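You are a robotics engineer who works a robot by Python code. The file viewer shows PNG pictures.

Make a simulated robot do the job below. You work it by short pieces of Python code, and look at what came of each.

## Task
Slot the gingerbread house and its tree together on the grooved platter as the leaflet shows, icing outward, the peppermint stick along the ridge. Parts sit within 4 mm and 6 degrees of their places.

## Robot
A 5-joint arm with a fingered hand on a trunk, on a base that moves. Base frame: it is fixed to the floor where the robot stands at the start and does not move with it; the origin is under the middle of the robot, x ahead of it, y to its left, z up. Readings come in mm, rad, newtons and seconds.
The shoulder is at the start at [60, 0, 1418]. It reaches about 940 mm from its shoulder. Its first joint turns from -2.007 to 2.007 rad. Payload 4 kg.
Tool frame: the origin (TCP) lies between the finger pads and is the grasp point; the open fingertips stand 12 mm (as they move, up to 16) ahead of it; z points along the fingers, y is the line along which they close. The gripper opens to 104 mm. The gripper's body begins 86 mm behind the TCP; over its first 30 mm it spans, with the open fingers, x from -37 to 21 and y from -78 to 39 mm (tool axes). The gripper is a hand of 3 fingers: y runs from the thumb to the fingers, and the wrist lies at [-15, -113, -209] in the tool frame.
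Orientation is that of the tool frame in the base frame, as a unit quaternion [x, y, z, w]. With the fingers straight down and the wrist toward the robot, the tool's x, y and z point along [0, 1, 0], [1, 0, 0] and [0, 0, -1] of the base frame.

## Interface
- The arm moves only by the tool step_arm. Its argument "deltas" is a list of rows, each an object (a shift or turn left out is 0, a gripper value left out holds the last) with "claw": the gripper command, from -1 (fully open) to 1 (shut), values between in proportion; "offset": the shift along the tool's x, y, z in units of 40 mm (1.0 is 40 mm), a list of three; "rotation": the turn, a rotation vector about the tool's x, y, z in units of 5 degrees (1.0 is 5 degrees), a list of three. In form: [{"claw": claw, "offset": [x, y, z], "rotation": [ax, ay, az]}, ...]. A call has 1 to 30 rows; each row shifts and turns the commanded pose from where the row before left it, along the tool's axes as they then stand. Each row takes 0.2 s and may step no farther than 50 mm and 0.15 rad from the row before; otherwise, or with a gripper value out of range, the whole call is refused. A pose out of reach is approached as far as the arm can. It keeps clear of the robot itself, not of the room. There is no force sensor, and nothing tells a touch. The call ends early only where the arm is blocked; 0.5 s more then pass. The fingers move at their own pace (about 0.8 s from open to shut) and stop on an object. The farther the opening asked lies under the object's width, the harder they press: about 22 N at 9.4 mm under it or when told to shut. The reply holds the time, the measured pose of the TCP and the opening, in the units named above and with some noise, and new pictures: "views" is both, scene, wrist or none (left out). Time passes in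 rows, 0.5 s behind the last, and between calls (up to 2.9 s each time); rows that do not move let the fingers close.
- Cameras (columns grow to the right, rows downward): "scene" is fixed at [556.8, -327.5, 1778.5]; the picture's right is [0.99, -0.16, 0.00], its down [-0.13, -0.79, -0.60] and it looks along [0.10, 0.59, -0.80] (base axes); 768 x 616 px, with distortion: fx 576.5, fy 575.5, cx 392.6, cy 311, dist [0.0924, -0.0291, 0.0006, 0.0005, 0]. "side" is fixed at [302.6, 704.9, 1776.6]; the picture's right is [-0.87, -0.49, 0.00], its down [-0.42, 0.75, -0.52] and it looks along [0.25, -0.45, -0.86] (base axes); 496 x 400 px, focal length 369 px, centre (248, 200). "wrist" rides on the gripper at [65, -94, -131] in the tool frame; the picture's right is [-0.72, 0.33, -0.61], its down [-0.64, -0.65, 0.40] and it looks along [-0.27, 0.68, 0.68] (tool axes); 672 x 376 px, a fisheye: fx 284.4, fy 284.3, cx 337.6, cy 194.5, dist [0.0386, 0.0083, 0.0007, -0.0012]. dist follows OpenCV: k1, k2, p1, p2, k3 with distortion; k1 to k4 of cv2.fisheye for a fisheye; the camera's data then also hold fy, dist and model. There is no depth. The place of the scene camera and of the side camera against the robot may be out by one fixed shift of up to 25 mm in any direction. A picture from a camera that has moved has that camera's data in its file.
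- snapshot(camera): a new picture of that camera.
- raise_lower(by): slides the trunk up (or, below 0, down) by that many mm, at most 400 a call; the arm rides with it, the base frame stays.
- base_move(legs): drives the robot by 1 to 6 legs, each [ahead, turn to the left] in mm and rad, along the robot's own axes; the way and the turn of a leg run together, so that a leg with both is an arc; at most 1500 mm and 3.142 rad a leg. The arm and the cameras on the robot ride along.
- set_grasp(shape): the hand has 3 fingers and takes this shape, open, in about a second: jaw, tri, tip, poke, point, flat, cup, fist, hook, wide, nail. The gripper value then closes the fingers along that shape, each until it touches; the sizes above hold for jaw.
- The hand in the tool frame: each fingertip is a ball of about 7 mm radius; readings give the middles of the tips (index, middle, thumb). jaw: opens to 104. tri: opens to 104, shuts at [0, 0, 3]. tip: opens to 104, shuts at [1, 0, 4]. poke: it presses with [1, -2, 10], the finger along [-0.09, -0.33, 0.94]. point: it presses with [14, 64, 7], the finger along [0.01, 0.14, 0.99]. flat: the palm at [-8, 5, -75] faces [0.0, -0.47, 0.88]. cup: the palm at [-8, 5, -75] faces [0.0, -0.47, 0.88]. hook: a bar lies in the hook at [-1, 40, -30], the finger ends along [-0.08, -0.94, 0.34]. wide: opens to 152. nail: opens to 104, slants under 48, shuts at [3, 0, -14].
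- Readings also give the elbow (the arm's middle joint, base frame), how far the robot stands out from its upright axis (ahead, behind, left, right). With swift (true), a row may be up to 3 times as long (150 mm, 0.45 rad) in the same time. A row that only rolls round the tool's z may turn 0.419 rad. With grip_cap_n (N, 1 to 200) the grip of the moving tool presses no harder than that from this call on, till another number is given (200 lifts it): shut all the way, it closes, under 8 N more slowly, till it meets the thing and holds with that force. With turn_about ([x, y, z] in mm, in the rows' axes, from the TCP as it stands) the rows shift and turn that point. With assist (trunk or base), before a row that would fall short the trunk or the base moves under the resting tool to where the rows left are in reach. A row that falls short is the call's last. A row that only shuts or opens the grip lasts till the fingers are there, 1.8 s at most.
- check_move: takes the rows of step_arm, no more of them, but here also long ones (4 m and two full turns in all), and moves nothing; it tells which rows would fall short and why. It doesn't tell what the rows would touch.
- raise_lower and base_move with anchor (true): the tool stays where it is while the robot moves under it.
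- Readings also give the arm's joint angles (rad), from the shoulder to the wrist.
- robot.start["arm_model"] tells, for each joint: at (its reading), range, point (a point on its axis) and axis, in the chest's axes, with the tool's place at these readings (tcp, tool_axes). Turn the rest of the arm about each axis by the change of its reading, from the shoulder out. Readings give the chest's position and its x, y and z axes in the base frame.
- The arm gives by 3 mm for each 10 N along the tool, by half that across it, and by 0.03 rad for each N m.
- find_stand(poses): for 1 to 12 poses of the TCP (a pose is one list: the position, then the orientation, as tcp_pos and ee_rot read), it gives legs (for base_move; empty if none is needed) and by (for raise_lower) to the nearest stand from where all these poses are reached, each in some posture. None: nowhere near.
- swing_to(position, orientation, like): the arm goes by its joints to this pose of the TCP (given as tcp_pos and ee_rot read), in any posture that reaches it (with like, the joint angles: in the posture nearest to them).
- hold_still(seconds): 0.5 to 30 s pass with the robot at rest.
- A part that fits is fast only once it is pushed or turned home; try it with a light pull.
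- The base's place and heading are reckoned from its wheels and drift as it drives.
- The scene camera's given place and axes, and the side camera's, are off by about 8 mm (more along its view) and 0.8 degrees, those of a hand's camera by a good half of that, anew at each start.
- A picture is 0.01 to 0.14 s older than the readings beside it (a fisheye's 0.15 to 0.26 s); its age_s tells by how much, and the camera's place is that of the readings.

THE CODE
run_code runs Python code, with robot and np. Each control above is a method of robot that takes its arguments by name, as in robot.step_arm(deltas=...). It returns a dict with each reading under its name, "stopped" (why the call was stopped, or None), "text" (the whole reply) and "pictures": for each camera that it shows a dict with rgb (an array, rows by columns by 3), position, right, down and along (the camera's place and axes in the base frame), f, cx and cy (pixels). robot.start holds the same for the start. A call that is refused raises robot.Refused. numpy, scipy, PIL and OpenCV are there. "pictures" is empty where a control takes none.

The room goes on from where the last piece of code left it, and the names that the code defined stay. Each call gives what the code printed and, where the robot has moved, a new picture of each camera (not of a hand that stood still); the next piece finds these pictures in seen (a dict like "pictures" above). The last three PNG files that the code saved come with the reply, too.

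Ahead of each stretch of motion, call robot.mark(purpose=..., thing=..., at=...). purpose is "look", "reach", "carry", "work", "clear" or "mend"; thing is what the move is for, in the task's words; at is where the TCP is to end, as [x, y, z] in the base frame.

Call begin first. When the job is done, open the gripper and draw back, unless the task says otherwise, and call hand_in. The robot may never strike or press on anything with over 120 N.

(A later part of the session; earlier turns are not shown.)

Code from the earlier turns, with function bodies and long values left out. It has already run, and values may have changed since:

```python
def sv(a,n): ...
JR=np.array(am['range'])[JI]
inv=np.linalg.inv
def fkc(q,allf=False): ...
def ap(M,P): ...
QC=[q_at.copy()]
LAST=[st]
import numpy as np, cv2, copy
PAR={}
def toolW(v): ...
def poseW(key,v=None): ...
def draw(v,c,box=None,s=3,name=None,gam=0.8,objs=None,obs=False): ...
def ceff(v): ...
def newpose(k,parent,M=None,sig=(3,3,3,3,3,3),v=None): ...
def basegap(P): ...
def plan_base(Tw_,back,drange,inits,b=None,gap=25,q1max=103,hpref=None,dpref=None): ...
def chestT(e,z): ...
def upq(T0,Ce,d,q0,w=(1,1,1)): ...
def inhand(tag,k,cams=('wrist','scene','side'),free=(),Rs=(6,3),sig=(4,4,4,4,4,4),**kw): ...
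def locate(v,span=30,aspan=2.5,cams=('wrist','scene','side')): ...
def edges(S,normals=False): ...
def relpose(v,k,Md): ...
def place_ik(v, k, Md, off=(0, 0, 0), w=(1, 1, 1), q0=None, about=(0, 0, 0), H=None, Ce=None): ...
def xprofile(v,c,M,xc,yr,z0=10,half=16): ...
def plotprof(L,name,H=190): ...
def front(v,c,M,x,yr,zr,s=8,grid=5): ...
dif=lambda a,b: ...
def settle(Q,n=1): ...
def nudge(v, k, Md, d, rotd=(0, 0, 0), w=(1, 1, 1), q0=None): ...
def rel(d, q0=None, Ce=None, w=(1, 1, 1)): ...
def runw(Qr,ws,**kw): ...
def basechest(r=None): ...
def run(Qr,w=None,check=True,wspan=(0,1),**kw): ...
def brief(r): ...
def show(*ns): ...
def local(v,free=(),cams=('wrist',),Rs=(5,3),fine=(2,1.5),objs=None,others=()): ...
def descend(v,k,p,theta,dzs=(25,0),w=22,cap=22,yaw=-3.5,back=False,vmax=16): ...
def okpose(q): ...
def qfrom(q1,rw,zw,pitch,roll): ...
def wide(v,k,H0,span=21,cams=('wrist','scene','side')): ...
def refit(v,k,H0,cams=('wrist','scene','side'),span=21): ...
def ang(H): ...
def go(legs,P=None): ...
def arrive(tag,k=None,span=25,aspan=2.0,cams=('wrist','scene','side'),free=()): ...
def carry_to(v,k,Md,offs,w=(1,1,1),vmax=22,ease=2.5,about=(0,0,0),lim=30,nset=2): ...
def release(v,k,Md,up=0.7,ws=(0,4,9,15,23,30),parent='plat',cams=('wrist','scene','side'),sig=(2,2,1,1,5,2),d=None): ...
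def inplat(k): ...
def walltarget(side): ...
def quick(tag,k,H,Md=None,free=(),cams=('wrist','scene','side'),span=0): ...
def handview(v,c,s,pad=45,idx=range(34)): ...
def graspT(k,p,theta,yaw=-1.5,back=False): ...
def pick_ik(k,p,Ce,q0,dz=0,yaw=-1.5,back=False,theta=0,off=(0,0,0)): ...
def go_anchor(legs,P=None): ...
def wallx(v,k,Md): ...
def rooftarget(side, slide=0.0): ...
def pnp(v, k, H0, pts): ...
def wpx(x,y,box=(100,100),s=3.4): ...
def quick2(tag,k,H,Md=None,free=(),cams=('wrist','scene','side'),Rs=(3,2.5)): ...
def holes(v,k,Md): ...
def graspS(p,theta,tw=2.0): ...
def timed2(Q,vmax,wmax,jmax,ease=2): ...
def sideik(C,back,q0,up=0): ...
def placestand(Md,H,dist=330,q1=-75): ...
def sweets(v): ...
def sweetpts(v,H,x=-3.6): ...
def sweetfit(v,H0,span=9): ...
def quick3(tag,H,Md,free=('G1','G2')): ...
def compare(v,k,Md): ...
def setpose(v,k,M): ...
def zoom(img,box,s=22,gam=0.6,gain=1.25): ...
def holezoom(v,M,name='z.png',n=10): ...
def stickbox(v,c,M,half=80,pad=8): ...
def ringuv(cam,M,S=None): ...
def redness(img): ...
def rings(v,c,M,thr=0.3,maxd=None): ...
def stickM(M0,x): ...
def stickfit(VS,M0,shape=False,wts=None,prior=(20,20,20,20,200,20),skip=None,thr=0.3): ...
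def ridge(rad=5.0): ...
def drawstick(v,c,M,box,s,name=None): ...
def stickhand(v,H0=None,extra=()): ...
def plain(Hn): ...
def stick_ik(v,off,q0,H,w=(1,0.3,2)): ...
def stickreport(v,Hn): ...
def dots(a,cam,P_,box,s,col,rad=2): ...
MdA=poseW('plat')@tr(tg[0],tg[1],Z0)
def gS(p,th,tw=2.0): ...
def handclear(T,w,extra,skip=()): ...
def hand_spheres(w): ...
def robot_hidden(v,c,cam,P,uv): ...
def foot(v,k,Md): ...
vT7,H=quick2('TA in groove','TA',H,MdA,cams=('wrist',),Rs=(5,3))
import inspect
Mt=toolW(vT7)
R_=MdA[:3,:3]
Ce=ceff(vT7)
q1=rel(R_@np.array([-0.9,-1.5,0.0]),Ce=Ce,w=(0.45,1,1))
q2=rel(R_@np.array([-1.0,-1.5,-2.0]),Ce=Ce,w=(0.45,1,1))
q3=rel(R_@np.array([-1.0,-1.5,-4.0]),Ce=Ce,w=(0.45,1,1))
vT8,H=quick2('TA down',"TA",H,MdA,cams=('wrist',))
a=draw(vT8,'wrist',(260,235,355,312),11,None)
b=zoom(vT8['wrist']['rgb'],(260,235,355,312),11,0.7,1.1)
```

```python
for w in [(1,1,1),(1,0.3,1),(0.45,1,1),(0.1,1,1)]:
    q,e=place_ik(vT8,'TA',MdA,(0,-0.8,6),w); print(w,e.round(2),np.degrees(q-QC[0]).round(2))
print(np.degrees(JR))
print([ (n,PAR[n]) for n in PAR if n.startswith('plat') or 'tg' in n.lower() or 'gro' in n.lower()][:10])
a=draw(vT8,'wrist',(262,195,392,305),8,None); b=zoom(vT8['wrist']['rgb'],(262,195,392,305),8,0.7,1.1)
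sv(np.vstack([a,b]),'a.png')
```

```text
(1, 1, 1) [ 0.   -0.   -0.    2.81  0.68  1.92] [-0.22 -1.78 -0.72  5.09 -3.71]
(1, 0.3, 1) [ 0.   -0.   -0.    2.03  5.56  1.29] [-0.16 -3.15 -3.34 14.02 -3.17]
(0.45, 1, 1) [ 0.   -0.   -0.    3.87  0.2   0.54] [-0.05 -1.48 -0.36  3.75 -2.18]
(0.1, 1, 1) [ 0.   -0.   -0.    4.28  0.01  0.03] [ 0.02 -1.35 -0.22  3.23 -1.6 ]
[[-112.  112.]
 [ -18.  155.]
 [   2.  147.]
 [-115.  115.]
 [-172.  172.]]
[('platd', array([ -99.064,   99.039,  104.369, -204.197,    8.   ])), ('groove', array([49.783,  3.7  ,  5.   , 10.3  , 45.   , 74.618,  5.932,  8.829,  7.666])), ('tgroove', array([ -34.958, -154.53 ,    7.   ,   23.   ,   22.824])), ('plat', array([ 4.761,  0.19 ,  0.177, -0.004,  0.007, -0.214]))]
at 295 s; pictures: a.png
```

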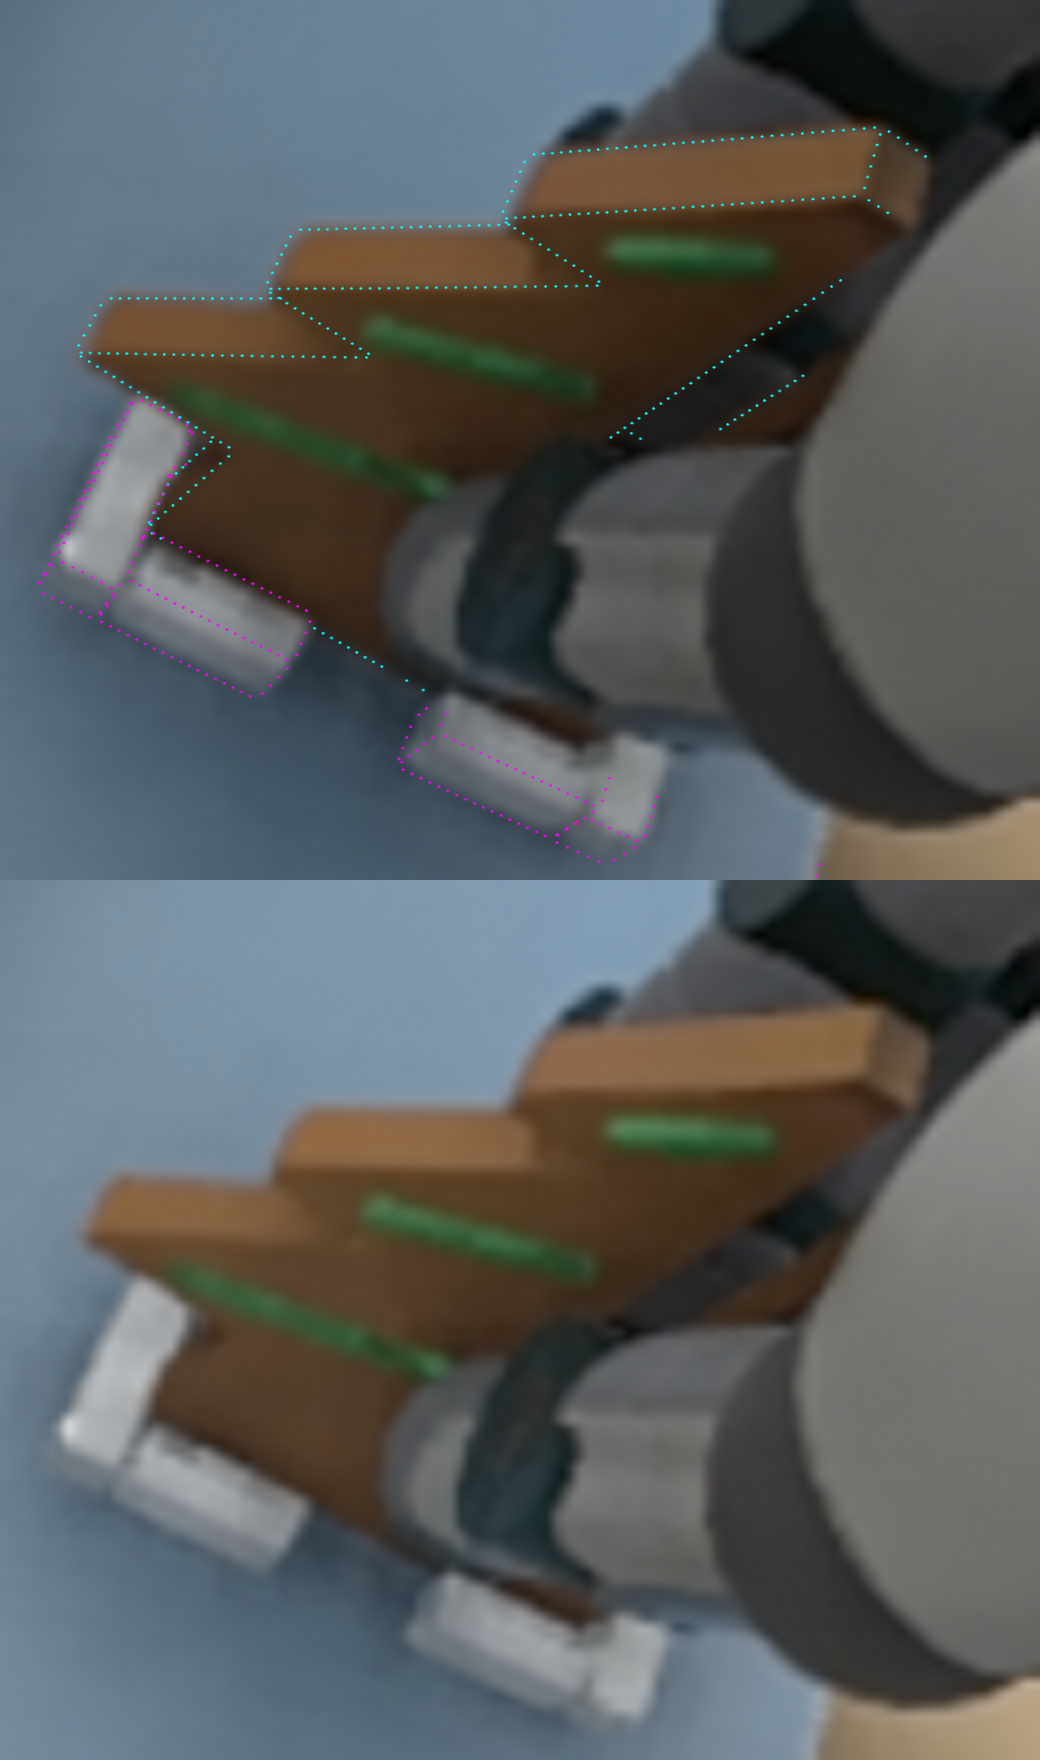

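```python
robot.mark(purpose='mend',thing='tree half with the slot from the top',at=[float(x) for x in (LAST[0]['tcp_pos']+np.array([0,0,-1.5]))])
Ce=ceff(vT8)
qa=rel([0,0,2.6],Ce=Ce,w=(0.45,1,1))
qb,e=place_ik(vT8,'TA',MdA,(0,-0.8,5.6),(0.45,1,1))
qc_,e=place_ik(vT8,'TA',MdA,(0,-0.8,3.0),(0.45,1,1),qb)
qd,e=place_ik(vT8,'TA',MdA,(0,-0.7,0.3),(0.45,1,1),qb)
r=run(np.array([QC[0],qa,(qa+qb)/2,qb,qb,qc_,qd,qd,qd]))
vT9,H=quick2('TA down2',"TA",H,MdA,cams=('wrist',)); foot(vT9,'TA',MdA)
a=draw(vT9,'wrist',(252,195,392,315),7,None); b=zoom(vT9['wrist']['rgb'],(252,195,392,315),7,0.7,1.1)
sv(np.vstack([a,b]),'a.png')
```

```text
t 297.0 stopped None tcp [726.5, -60.7, 911.1] w 0.0 tips [[7.1, 7.4, 4.0], [-10.6, 8.6, 3.9], [0.1, -7.0, 4.1]] q [-1.063  1.052  2.169 -0.744  0.346] chest z 1335.2
 q err (deg) [-0.523 -0.471  0.239 -0.152  0.754]
TA down2 wrist 909 med|r| 0.24; 
TA@tool120 [ 0.47  1.81 -0.88  3.6  -0.11 -0.15]; v100 [-1.36 -0.72 -0.65 -0.06 -0.21  0.15]
w 0.0 in hand [ 2.15 -0.05  4.17] [-1.26   2.39  39.175] [0.765 1.324 1.102 7.595 0.108 0.205]
foot corners [[0.69, 22.93, 3.98], [0.84, -20.28, -1.78]]
at 297 s; pictures: scene, wrist, side, a.png
```

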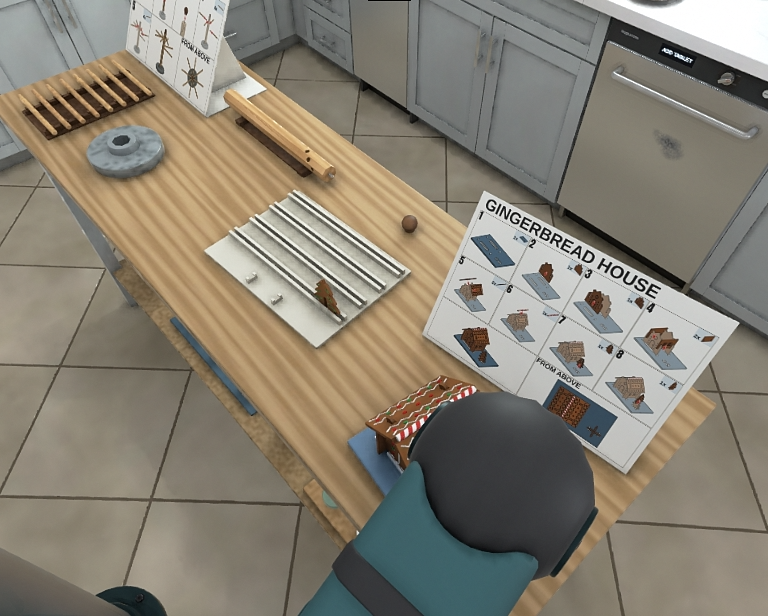

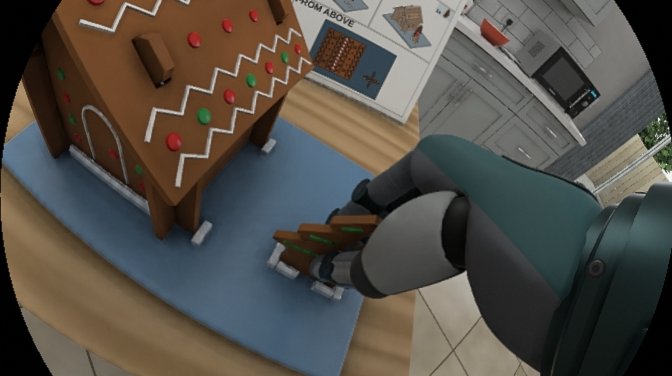

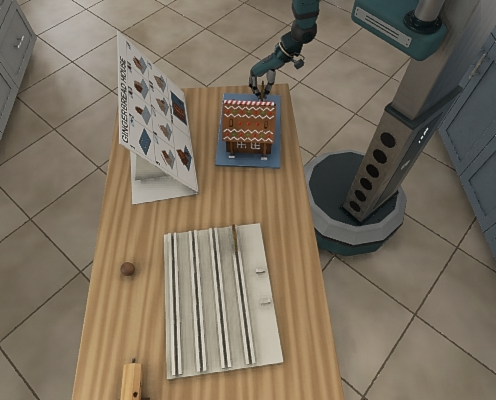

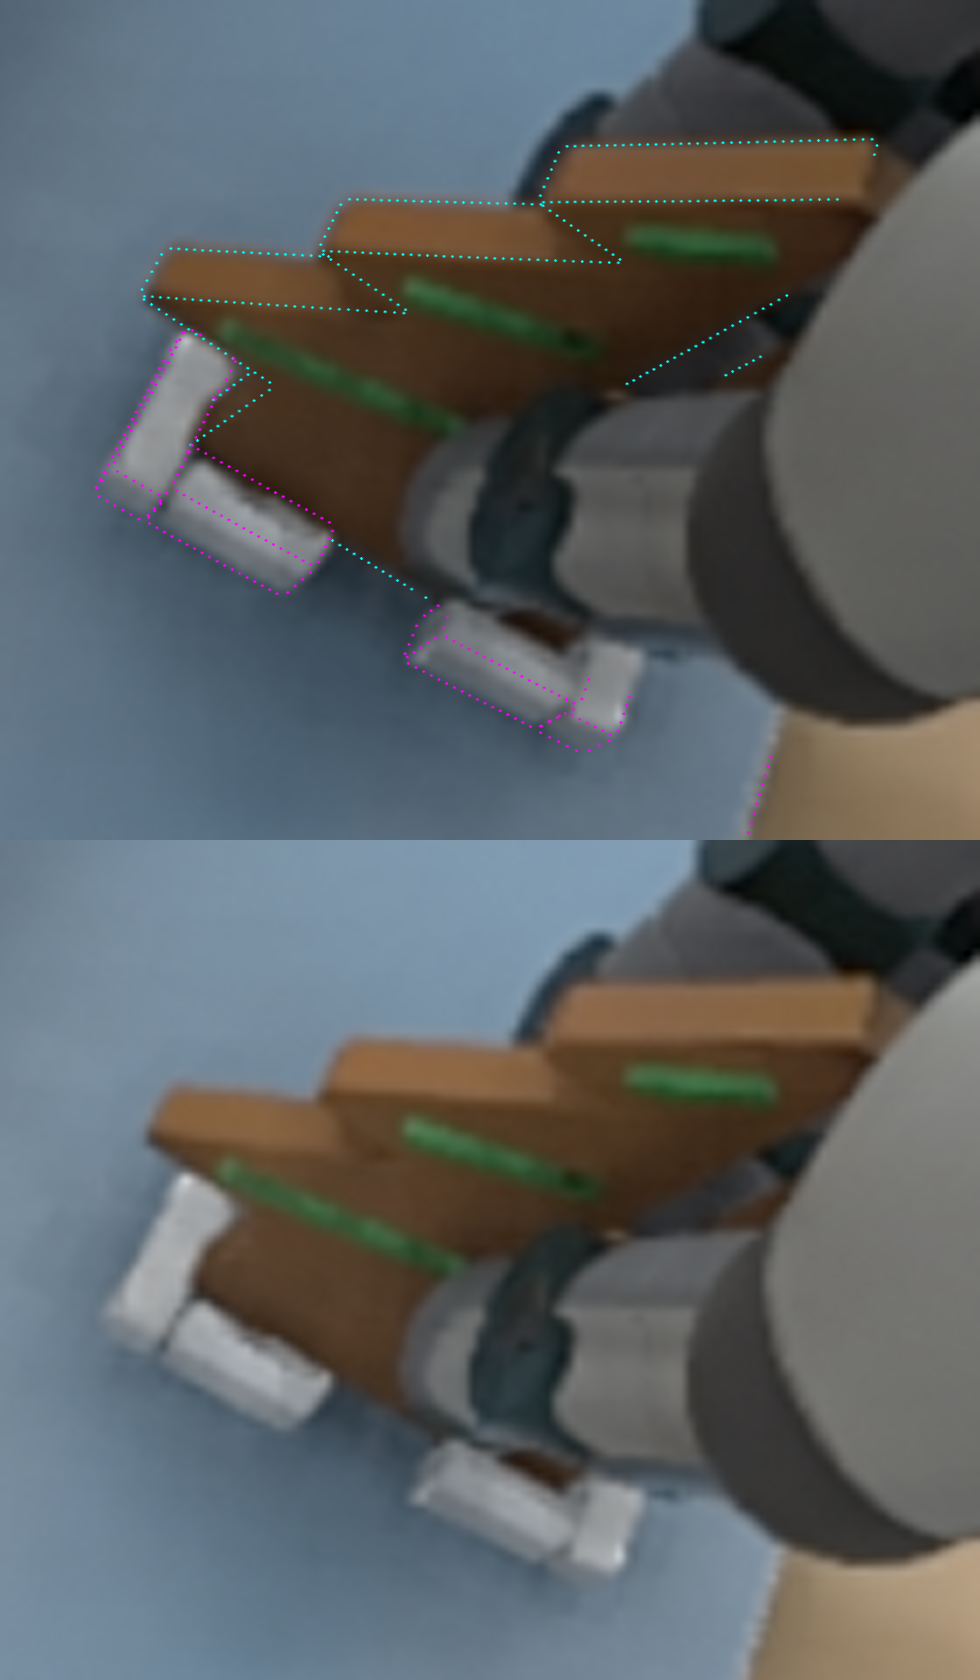

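```python
Ce=ceff(vT9)
qa=rel([0,0,2.5],Ce=Ce,w=(0.45,1,1)); qb=rel([0,0,4.6],Ce=Ce,w=(0.45,1,1))
r=run(np.array([QC[0],qa,qb,qb]))
vT10,H=quick2('TA up',"TA",H,MdA,cams=('wrist',)); foot(vT10,'TA',MdA)
print((inv(MdA)@toolW(vT10))[:3,3],(inv(MdA)@toolW(vT9))[:3,3],(inv(MdA)@toolW(vT8))[:3,3],(inv(MdA)@toolW(vT7))[:3,3])
a=draw(vT10,'wrist',(252,195,392,315),7,None); b=zoom(vT10['wrist']['rgb'],(252,195,392,315),7,0.7,1.1)
sv(np.vstack([a,b]),'a.png')
```

```text
t 297.6 stopped None tcp [725.7, -59.1, 912.7] w 0.0 tips [[6.4, 7.5, 3.2], [-10.6, 8.6, 3.9], [0.1, -7.0, 4.1]] q [-1.063  1.045  2.173 -0.738  0.346] chest z 1334.6
 q err (deg) [-0.521 -0.04  -0.044 -0.13   0.753]
TA up wrist 915 med|r| 0.24; 
TA@tool121 [ 0.31 -1.01 -0.36 -2.54 -0.66 -0.38]; v101 [-2.44 -0.11  0.09 -0.12 -0.19  0.27]
w 0.0 in hand [ 1.84 -0.74  6.71] [-1.128  1.638 39.665] [ 0.72   1.342  2.125  5.069 -0.473 -0.115]
foot corners [[0.76, 23.06, 4.05], [0.68, -20.37, 0.2]]
[-0.736 -0.527 41.77 ] [-0.42  -1.489 40.251] [-1.253 -1.054 40.984] [-0.449  1.217 43.425]
at 298 s; pictures: scene, wrist, side, a.png
```

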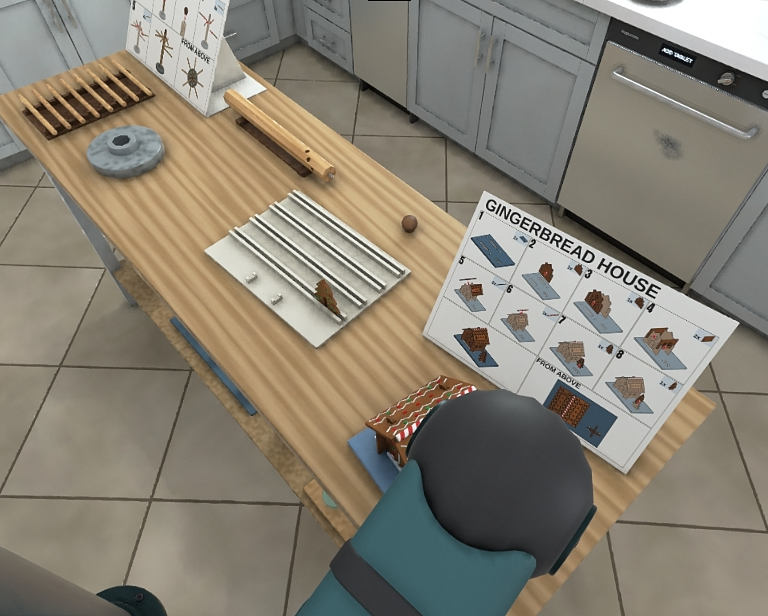

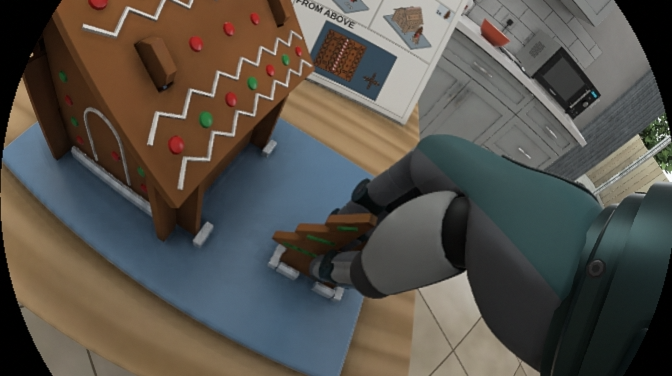

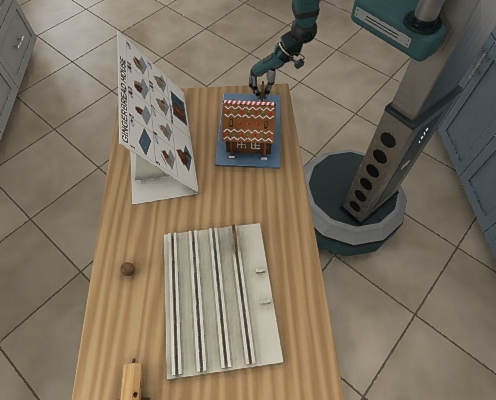

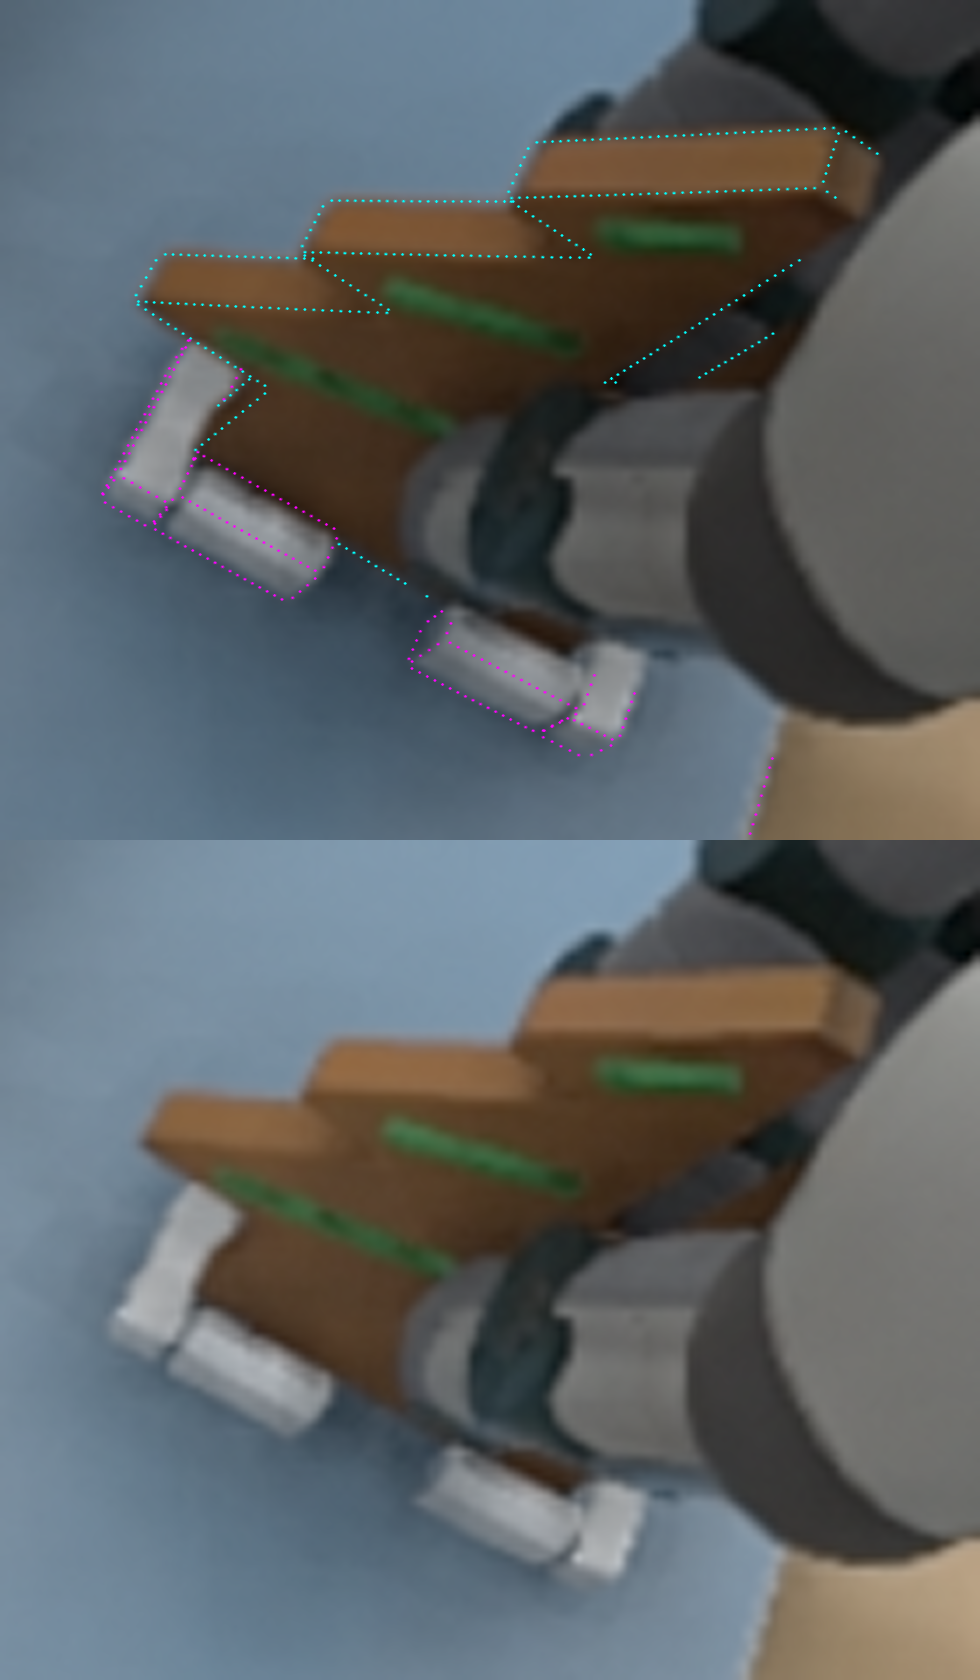

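```python
Ce=ceff(vT10); R_=MdA[:3,:3]
qa=rel([0,0,3.0],Ce=Ce,w=(0.45,1,1)); qb=rel(R_@np.array([0,-0.6,4.0]),Ce=Ce,w=(0.45,1,1)); qc_=rel(R_@np.array([0,-2.0,4.0]),Ce=Ce,w=(0.45,1,1))
r=run(np.array([QC[0],qa,qb,qc_,qc_,qc_]))
vT11,H=quick2('TA up2',"TA",H,MdA,cams=('wrist',)); foot(vT11,'TA',MdA)
print((inv(MdA)@toolW(vT11))[:3,3],(inv(MdA)@toolW(vT10))[:3,3])
a=draw(vT11,'wrist',(252,195,392,315),7,None); b=zoom(vT11['wrist']['rgb'],(252,195,392,315),7,0.7,1.1)
sv(np.vstack([a,b]),'a.png')
```

```text
t 298.7 stopped None tcp [725.4, -63.5, 917.6] w 0.0 tips [[6.4, 7.5, 3.2], [-10.6, 8.6, 3.9], [1.4, -7.4, 3.5]] q [-1.058  1.037  2.187 -0.747  0.337] chest z 1334.6
 q err (deg) [-0.472  0.196  0.189 -0.646  0.429]
TA up2 wrist 948 med|r| 0.28; 
TA@tool122 [ 0.37 -1.64 -0.19 -3.41 -0.67 -0.43]; v102 [-1.29 -1.72  0.23 -0.09 -0.08  0.07]
w 0.0 in hand [ 1.51 -1.46 10.11] [-1.052  0.893 39.995] [ 0.085 -3.104  5.341  1.376 -1.344 -0.444]
foot corners [[0.25, 18.69, 5.87], [-0.08, -24.9, 4.82]]
[-1.902 -3.16  45.31 ] [-0.736 -0.527 41.77 ]
at 299 s; pictures: scene, wrist, side, a.png
```

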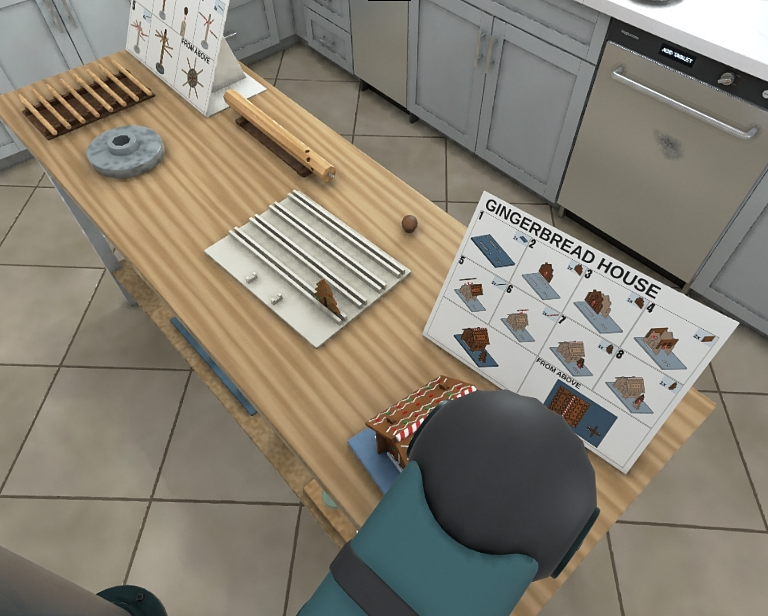

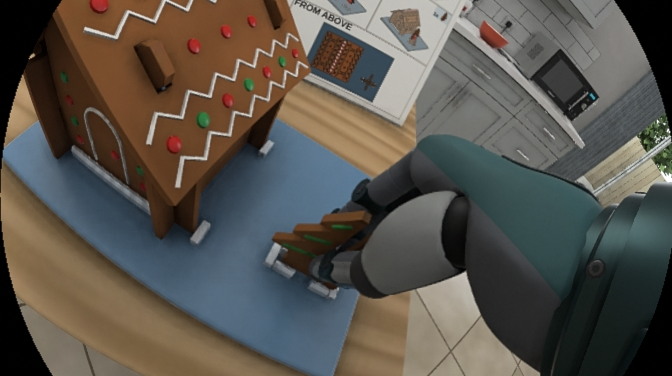

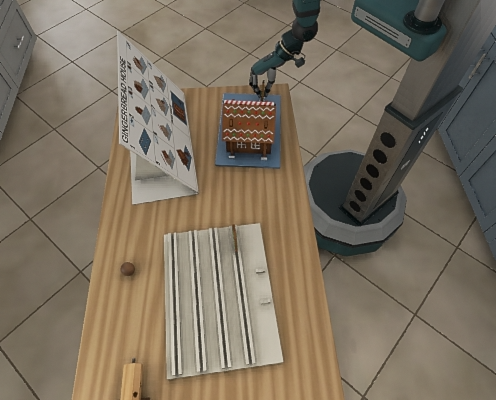

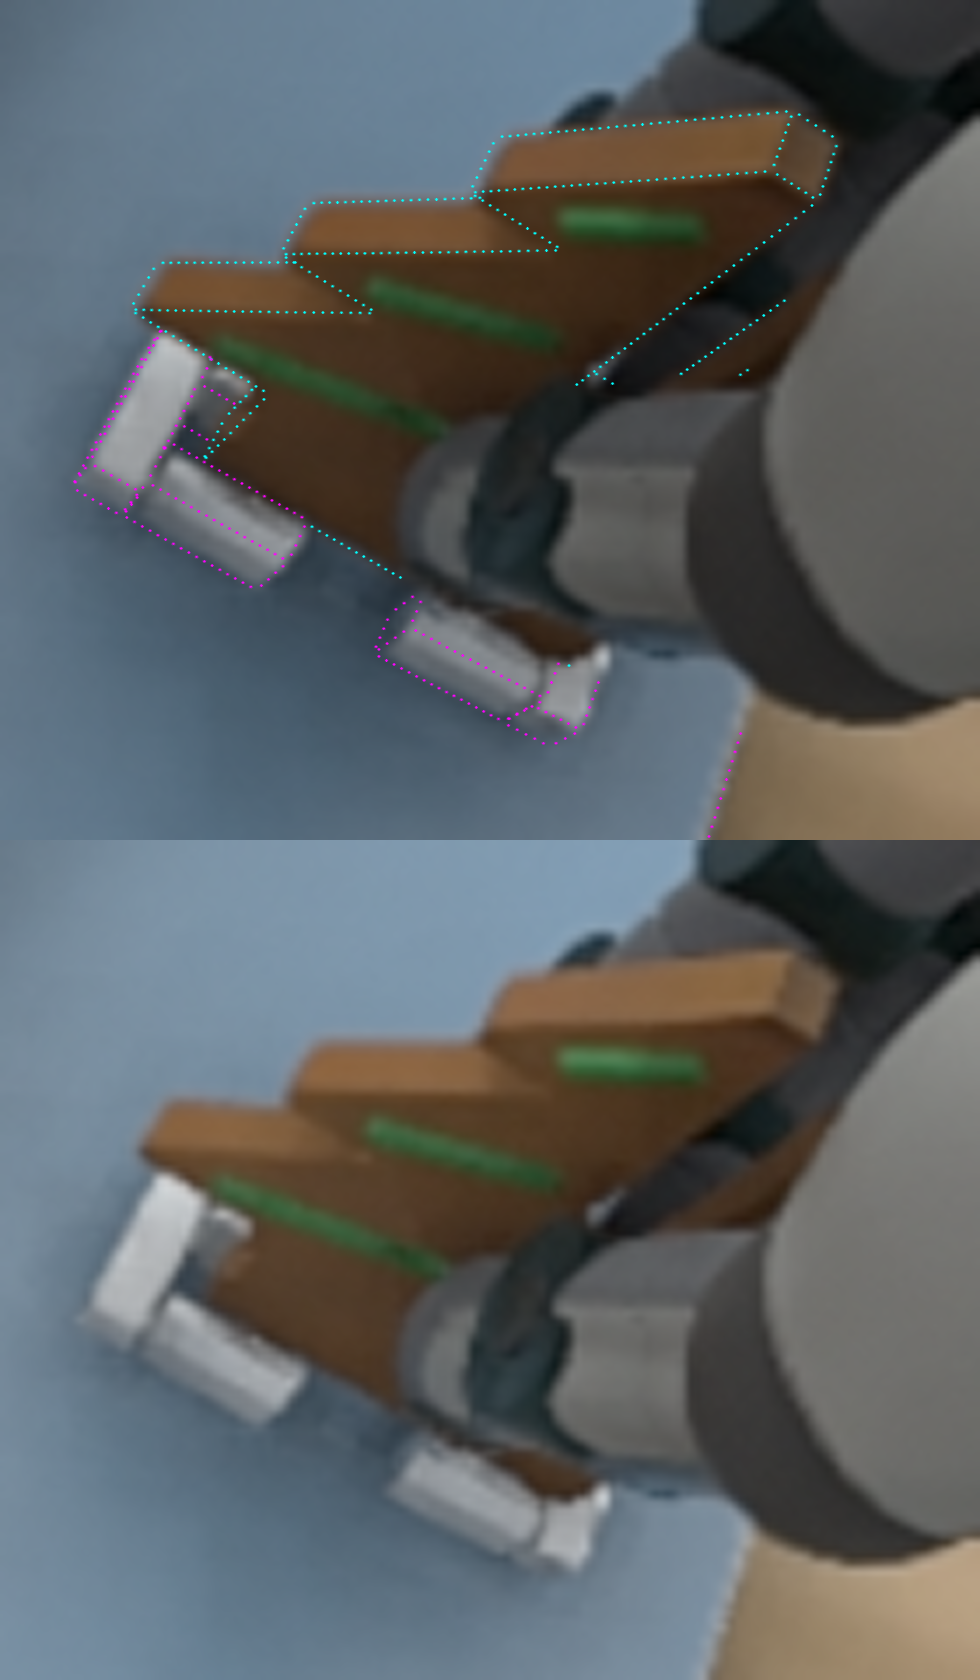

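```python
Ce=ceff(vT11); R_=MdA[:3,:3]
qa=rel(R_@np.array([0.4,1.6,0.3]),Ce=Ce,w=(0.45,1,1)); qb=rel(R_@np.array([0.7,2.9,0.3]),Ce=Ce,w=(0.45,1,1))
r=run(np.array([QC[0],qa,qb,qb,qb]))
vT12,H=quick2('TA ctr',"TA",H,MdA,cams=('wrist',)); foot(vT12,'TA',MdA)
p=relpose(vT12,'TA',MdA)
a=draw(vT12,'wrist',(252,195,392,315),7,None); b=zoom(vT12['wrist']['rgb'],(252,195,392,315),7,0.7,1.1)
sv(np.vstack([a,b]),'a.png')
if abs(p[1]+0.15)<0.5:
    Ce=ceff(vT12); robot.mark(purpose='carry',thing='tree half with the slot from the top',at=[float(x) for x in (LAST[0]['tcp_pos']+np.array([0,0,-8]))])
    Q=[QC[0]]+[rel(R_@np.array([0,-(p[1]+0.15),-z]),Ce=Ce,w=(0.45,1,1)) for z in (1.5,4,6.5,p[2]+1.8+0.8)]
    r=run(settle(np.array(Q),2))
    vT13,H=quick2('TA dn',"TA",H,MdA,cams=('wrist',)); foot(vT13,'TA',MdA)
    a=draw(vT13,'wrist',(252,195,392,315),7,None); b=zoom(vT13['wrist']['rgb'],(252,195,392,315),7,0.7,1.1)
    sv(np.vstack([a,b]),'b.png')
```

```text
t 299.6 stopped None tcp [724.9, -61.1, 916.3] w 0.0 tips [[6.4, 7.5, 3.2], [-10.6, 8.6, 3.9], [0.5, -9.3, 3.8]] q [-1.063  1.033  2.182 -0.733  0.344] chest z 1334.7
 q err (deg) [-0.433  0.062  0.17  -0.379  0.566]
TA ctr wrist 948 med|r| 0.24; 
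TA@tool123 [-0.61 -0.64  0.51 -0.46  0.47 -0.2 ]; v103 [-0.72 -0.2  -1.12 -0.19 -0.22  0.21]
w 0.0 in hand [ 1.23 -1.04 10.56] [-0.774  1.216 39.496] [ 0.063 -1.076  5.925  1.16  -0.536 -0.761]
foot corners [[0.35, 20.72, 6.37], [-0.22, -22.87, 5.48]]
at 300 s; pictures: scene, wrist, side, a.png
```

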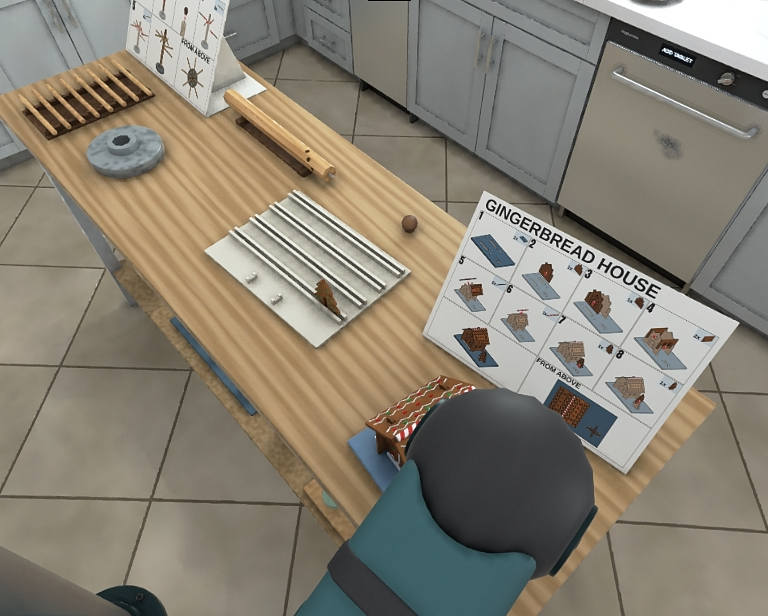

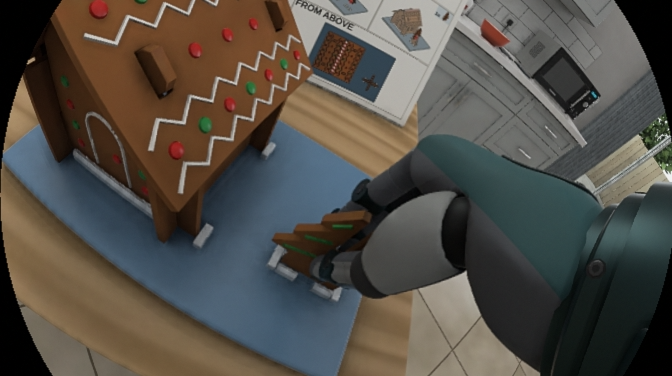

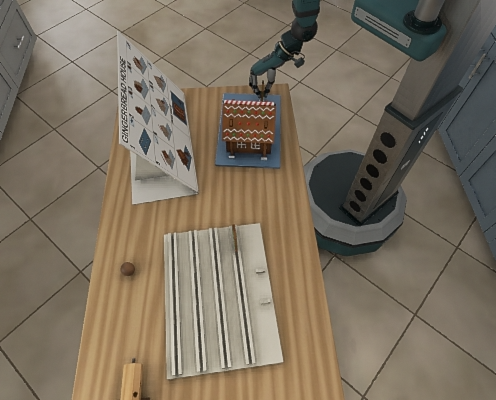

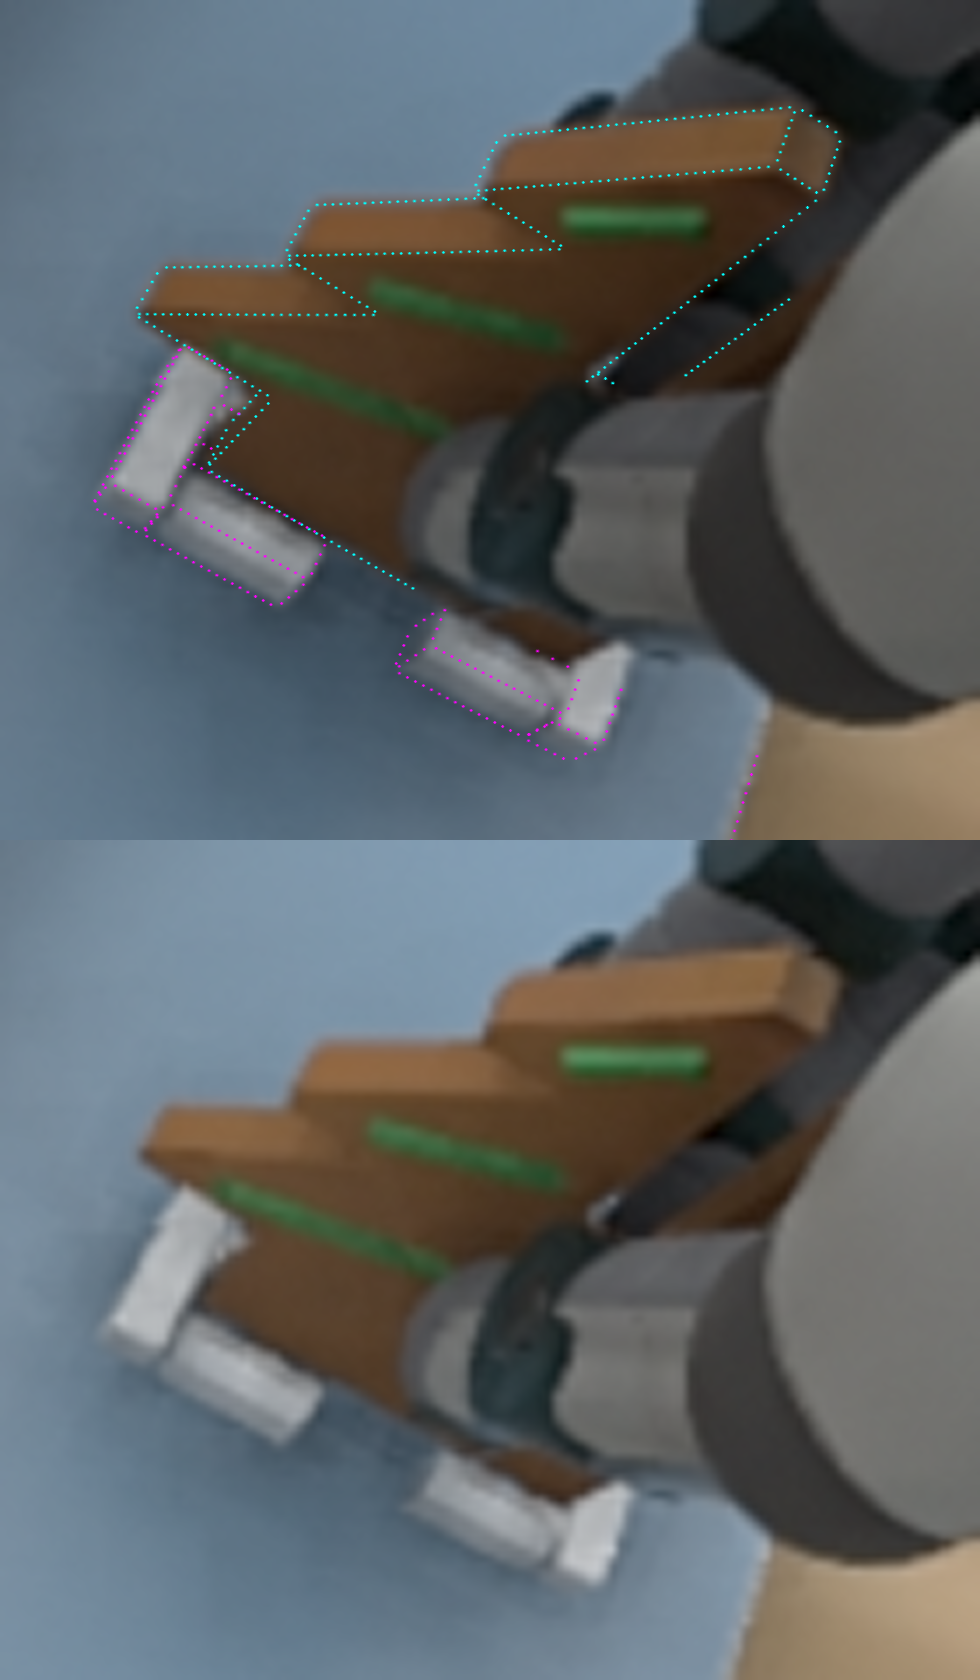

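```python
Ce=ceff(vT12); robot.mark(purpose='carry',thing='tree half with the slot from the top',at=[float(x) for x in (LAST[0]['tcp_pos']+np.array([0,0,-8]))])
Q=[QC[0]]+[rel(R_@np.array([0.2,0.95,-z]),Ce=Ce,w=(0.45,1,1)) for z in (0,0.6,2.5,5,7,8.2)]
r=run(settle(np.array(Q),2))
vT13,H=quick2('TA dn',"TA",H,MdA,cams=('wrist',)); foot(vT13,'TA',MdA); print((inv(MdA)@toolW(vT13))[:3,3],(inv(MdA)@toolW(vT12))[:3,3])
a=draw(vT13,'wrist',(252,195,392,315),7,None); b=zoom(vT13['wrist']['rgb'],(252,195,392,315),7,0.7,1.1)
sv(np.vstack([a,b]),'b.png')
```

```text
t 301.3 stopped None tcp [725.4, -59.3, 911.4] w 0.0 tips [[6.9, 7.4, 4.2], [-10.6, 8.6, 3.9], [0.5, -9.3, 3.8]] q [-1.065  1.051  2.169 -0.742  0.347] chest z 1334.7
 q err (deg) [-0.442 -0.378  0.423 -0.477  0.653]
TA dn wrist 905 med|r| 0.24; 
TA@tool124 [-0.61  1.89  2.17  3.6  -0.69  0.03]; v104 [-0.37 -1.1  -1.74 -0.17 -0.18  0.18]
w 0.0 in hand [ 1.37 -1.72  6.97] [ 0.29   1.674 37.298] [-0.195  1.531  3.564  4.893 -1.372 -0.714]
foot corners [[0.05, 23.25, 5.43], [-0.44, -20.19, 1.7]]
[-0.798  0.02  40.865] [-1.069 -0.646 45.428]
at 301 s; pictures: scene, wrist, side, b.png
```

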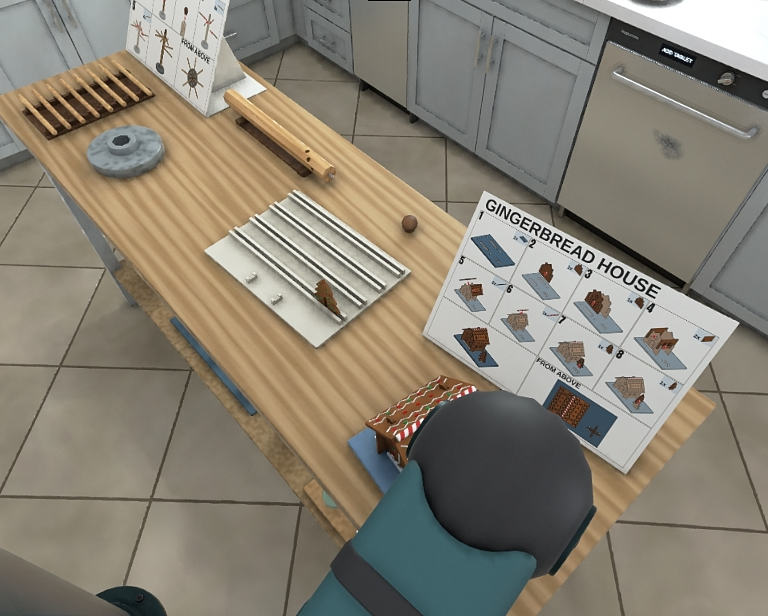

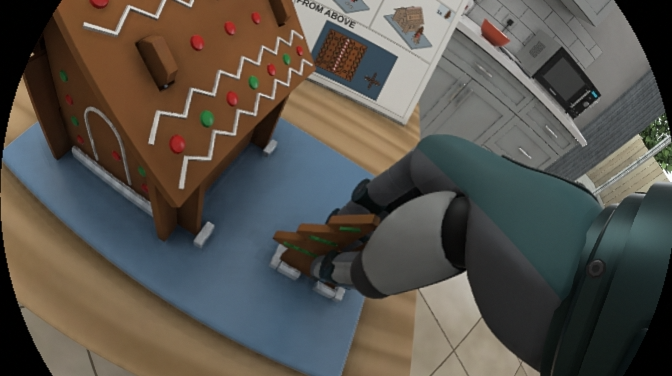

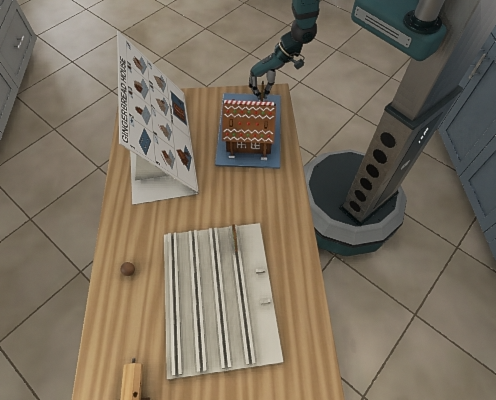

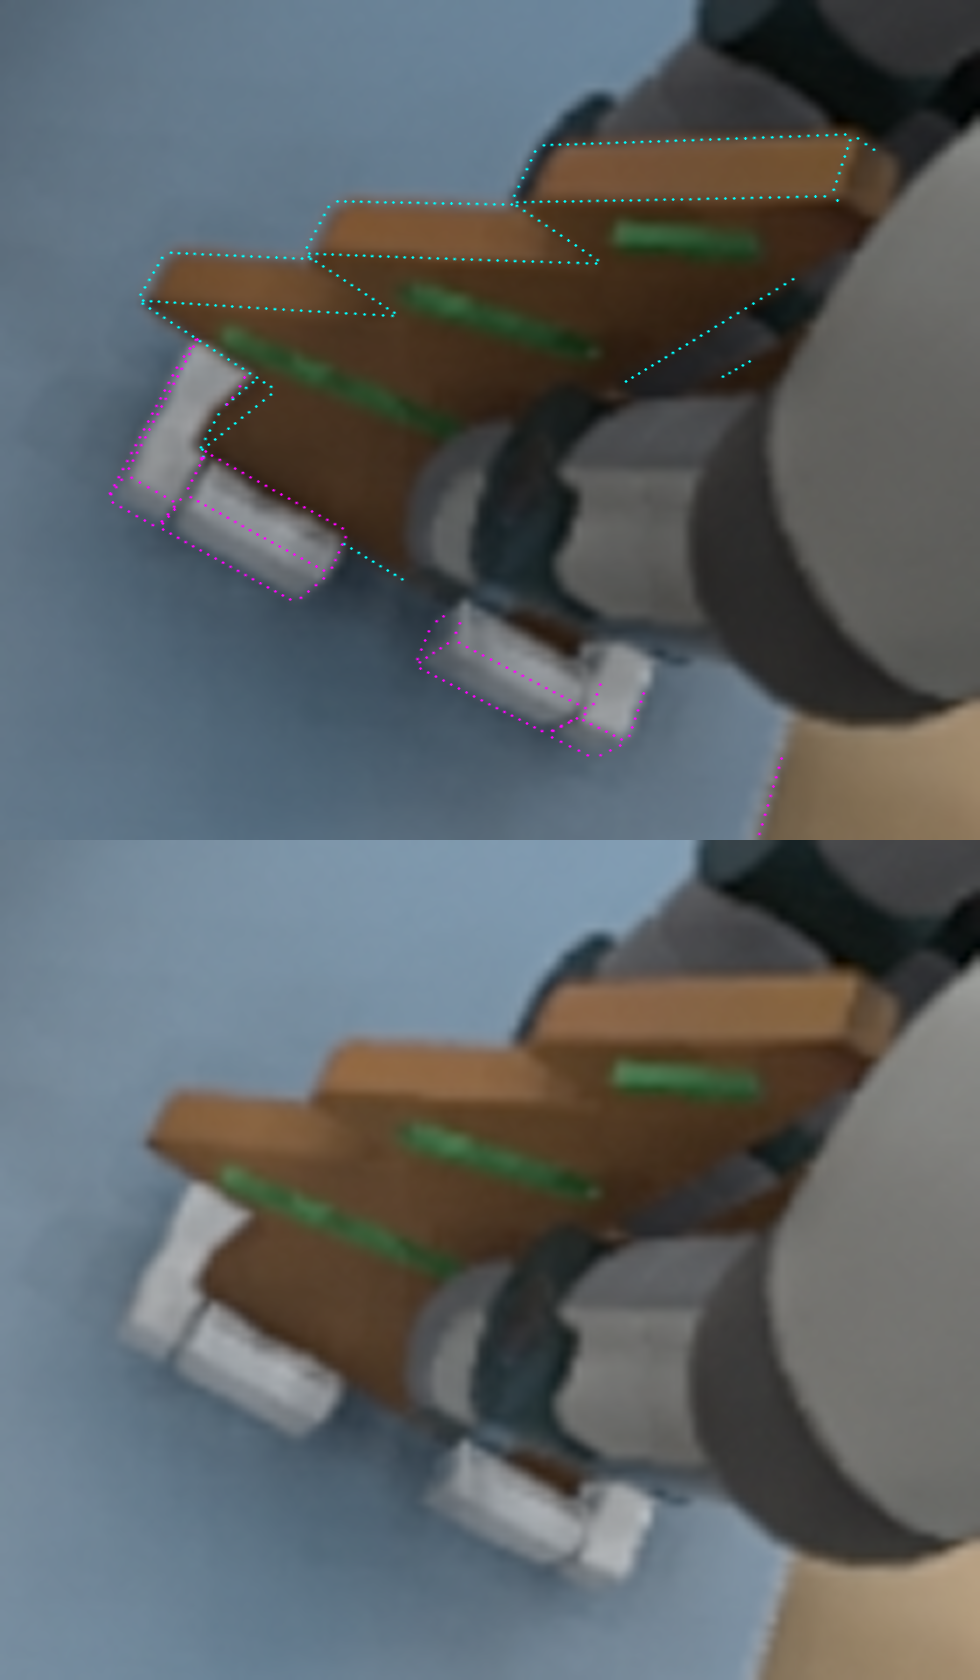

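```python
Ce=ceff(vT12); robot.mark(purpose='mend',thing='tree half with the slot from the top',at=[float(x) for x in (LAST[0]['tcp_pos']+np.array([0,-1,-2]))])
Q=[QC[0]]+[rel(R_@np.array([0,y,z]),Ce=Ce,w=(0.45,1,1)) for y,z in ((-0.8,2.2),(-1.8,4.3),(-2.5,5.9))]
r=run(settle(np.array(Q),2))
vT14,H=quick2('TA slid',"TA",H,MdA,cams=('wrist',)); foot(vT14,'TA',MdA); print((inv(MdA)@toolW(vT14))[:3,3])
a=draw(vT14,'wrist',(252,195,392,315),7,None); b=zoom(vT14['wrist']['rgb'],(252,195,392,315),7,0.7,1.1)
sv(np.vstack([a,b]),'a.png')
M=inv(MdA)@poseW(vT14['where']['TA'],vT14); cl_=ap(M,np.array([[0,21.8,0],[0,-21.8,0]]))
if cl_[0,1]<21.7 and cl_[1,1]>-23.4 and cl_[1,2]<4:
    Q=[QC[0]]+[rel(R_@np.array([0,y,z]),Ce=Ce,w=(0.45,1,1)) for y,z in ((0,-1.5),(0.2,-3.2),(0.9,-4.6),(1.3,-5.4))]
    r=run(settle(np.array(Q),2))
    vT15,H=quick2('TA seated',"TA",H,MdA,cams=('wrist',)); foot(vT15,'TA',MdA); print((inv(MdA)@toolW(vT15))[:3,3])
    a=draw(vT15,'wrist',(252,195,392,315),7,None); b=zoom(vT15['wrist']['rgb'],(252,195,392,315),7,0.7,1.1)
    sv(np.vstack([a,b]),'b.png')
```

```text
t 302.5 stopped None tcp [726.5, -61.8, 913.8] w 0.0 tips [[6.0, 8.0, 3.7], [-10.6, 8.6, 3.9], [0.9, -8.4, 4.2]] q [-1.059  1.042  2.176 -0.737  0.342] chest z 1334.6
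 q err (deg) [-0.395  0.134  0.006 -0.244  0.606]
TA slid wrist 933 med|r| 0.25; 
TA@tool125 [ 0.7  -1.45 -2.32 -2.42  0.98 -0.73]; v105 [-1.6  -0.17 -0.81 -0.1  -0.17  0.16]
w 0.0 in hand [ 0.51 -0.85  9.37] [-1.122  1.438 39.704] [ 0.744 -1.064  3.132  2.267 -0.22  -1.435]
foot corners [[1.29, 20.71, 4.0], [0.2, -22.84, 2.27]]
[-0.513 -1.167 42.858]
t 303.8 stopped None tcp [726.7, -60.5, 910.0] w 0.0 tips [[6.0, 8.0, 3.7], [-10.6, 8.6, 3.9], [0.0, -7.9, 3.6]] q [-1.061  1.056  2.166 -0.74   0.342] chest z 1334.7
 q err (deg) [-0.355 -0.02   0.117 -0.225  0.482]
TA seated wrist 923 med|r| 0.24; 
TA@tool126 [-0.26 -0.39  1.07 -0.96 -0.25 -0.38]; v106 [-1.83 -0.1  -1.05 -0.16 -0.16  0.18]
w 0.0 in hand [ 0.18 -1.16 10.33] [-0.704  1.173 38.661] [ 0.456 -1.4    0.064  1.301 -0.435 -1.847]
foot corners [[1.16, 20.38, 0.56], [-0.25, -23.18, -0.43]]
[-0.518 -1.078 38.736]
at 304 s; pictures: scene, wrist, side, a.png, b.png
```

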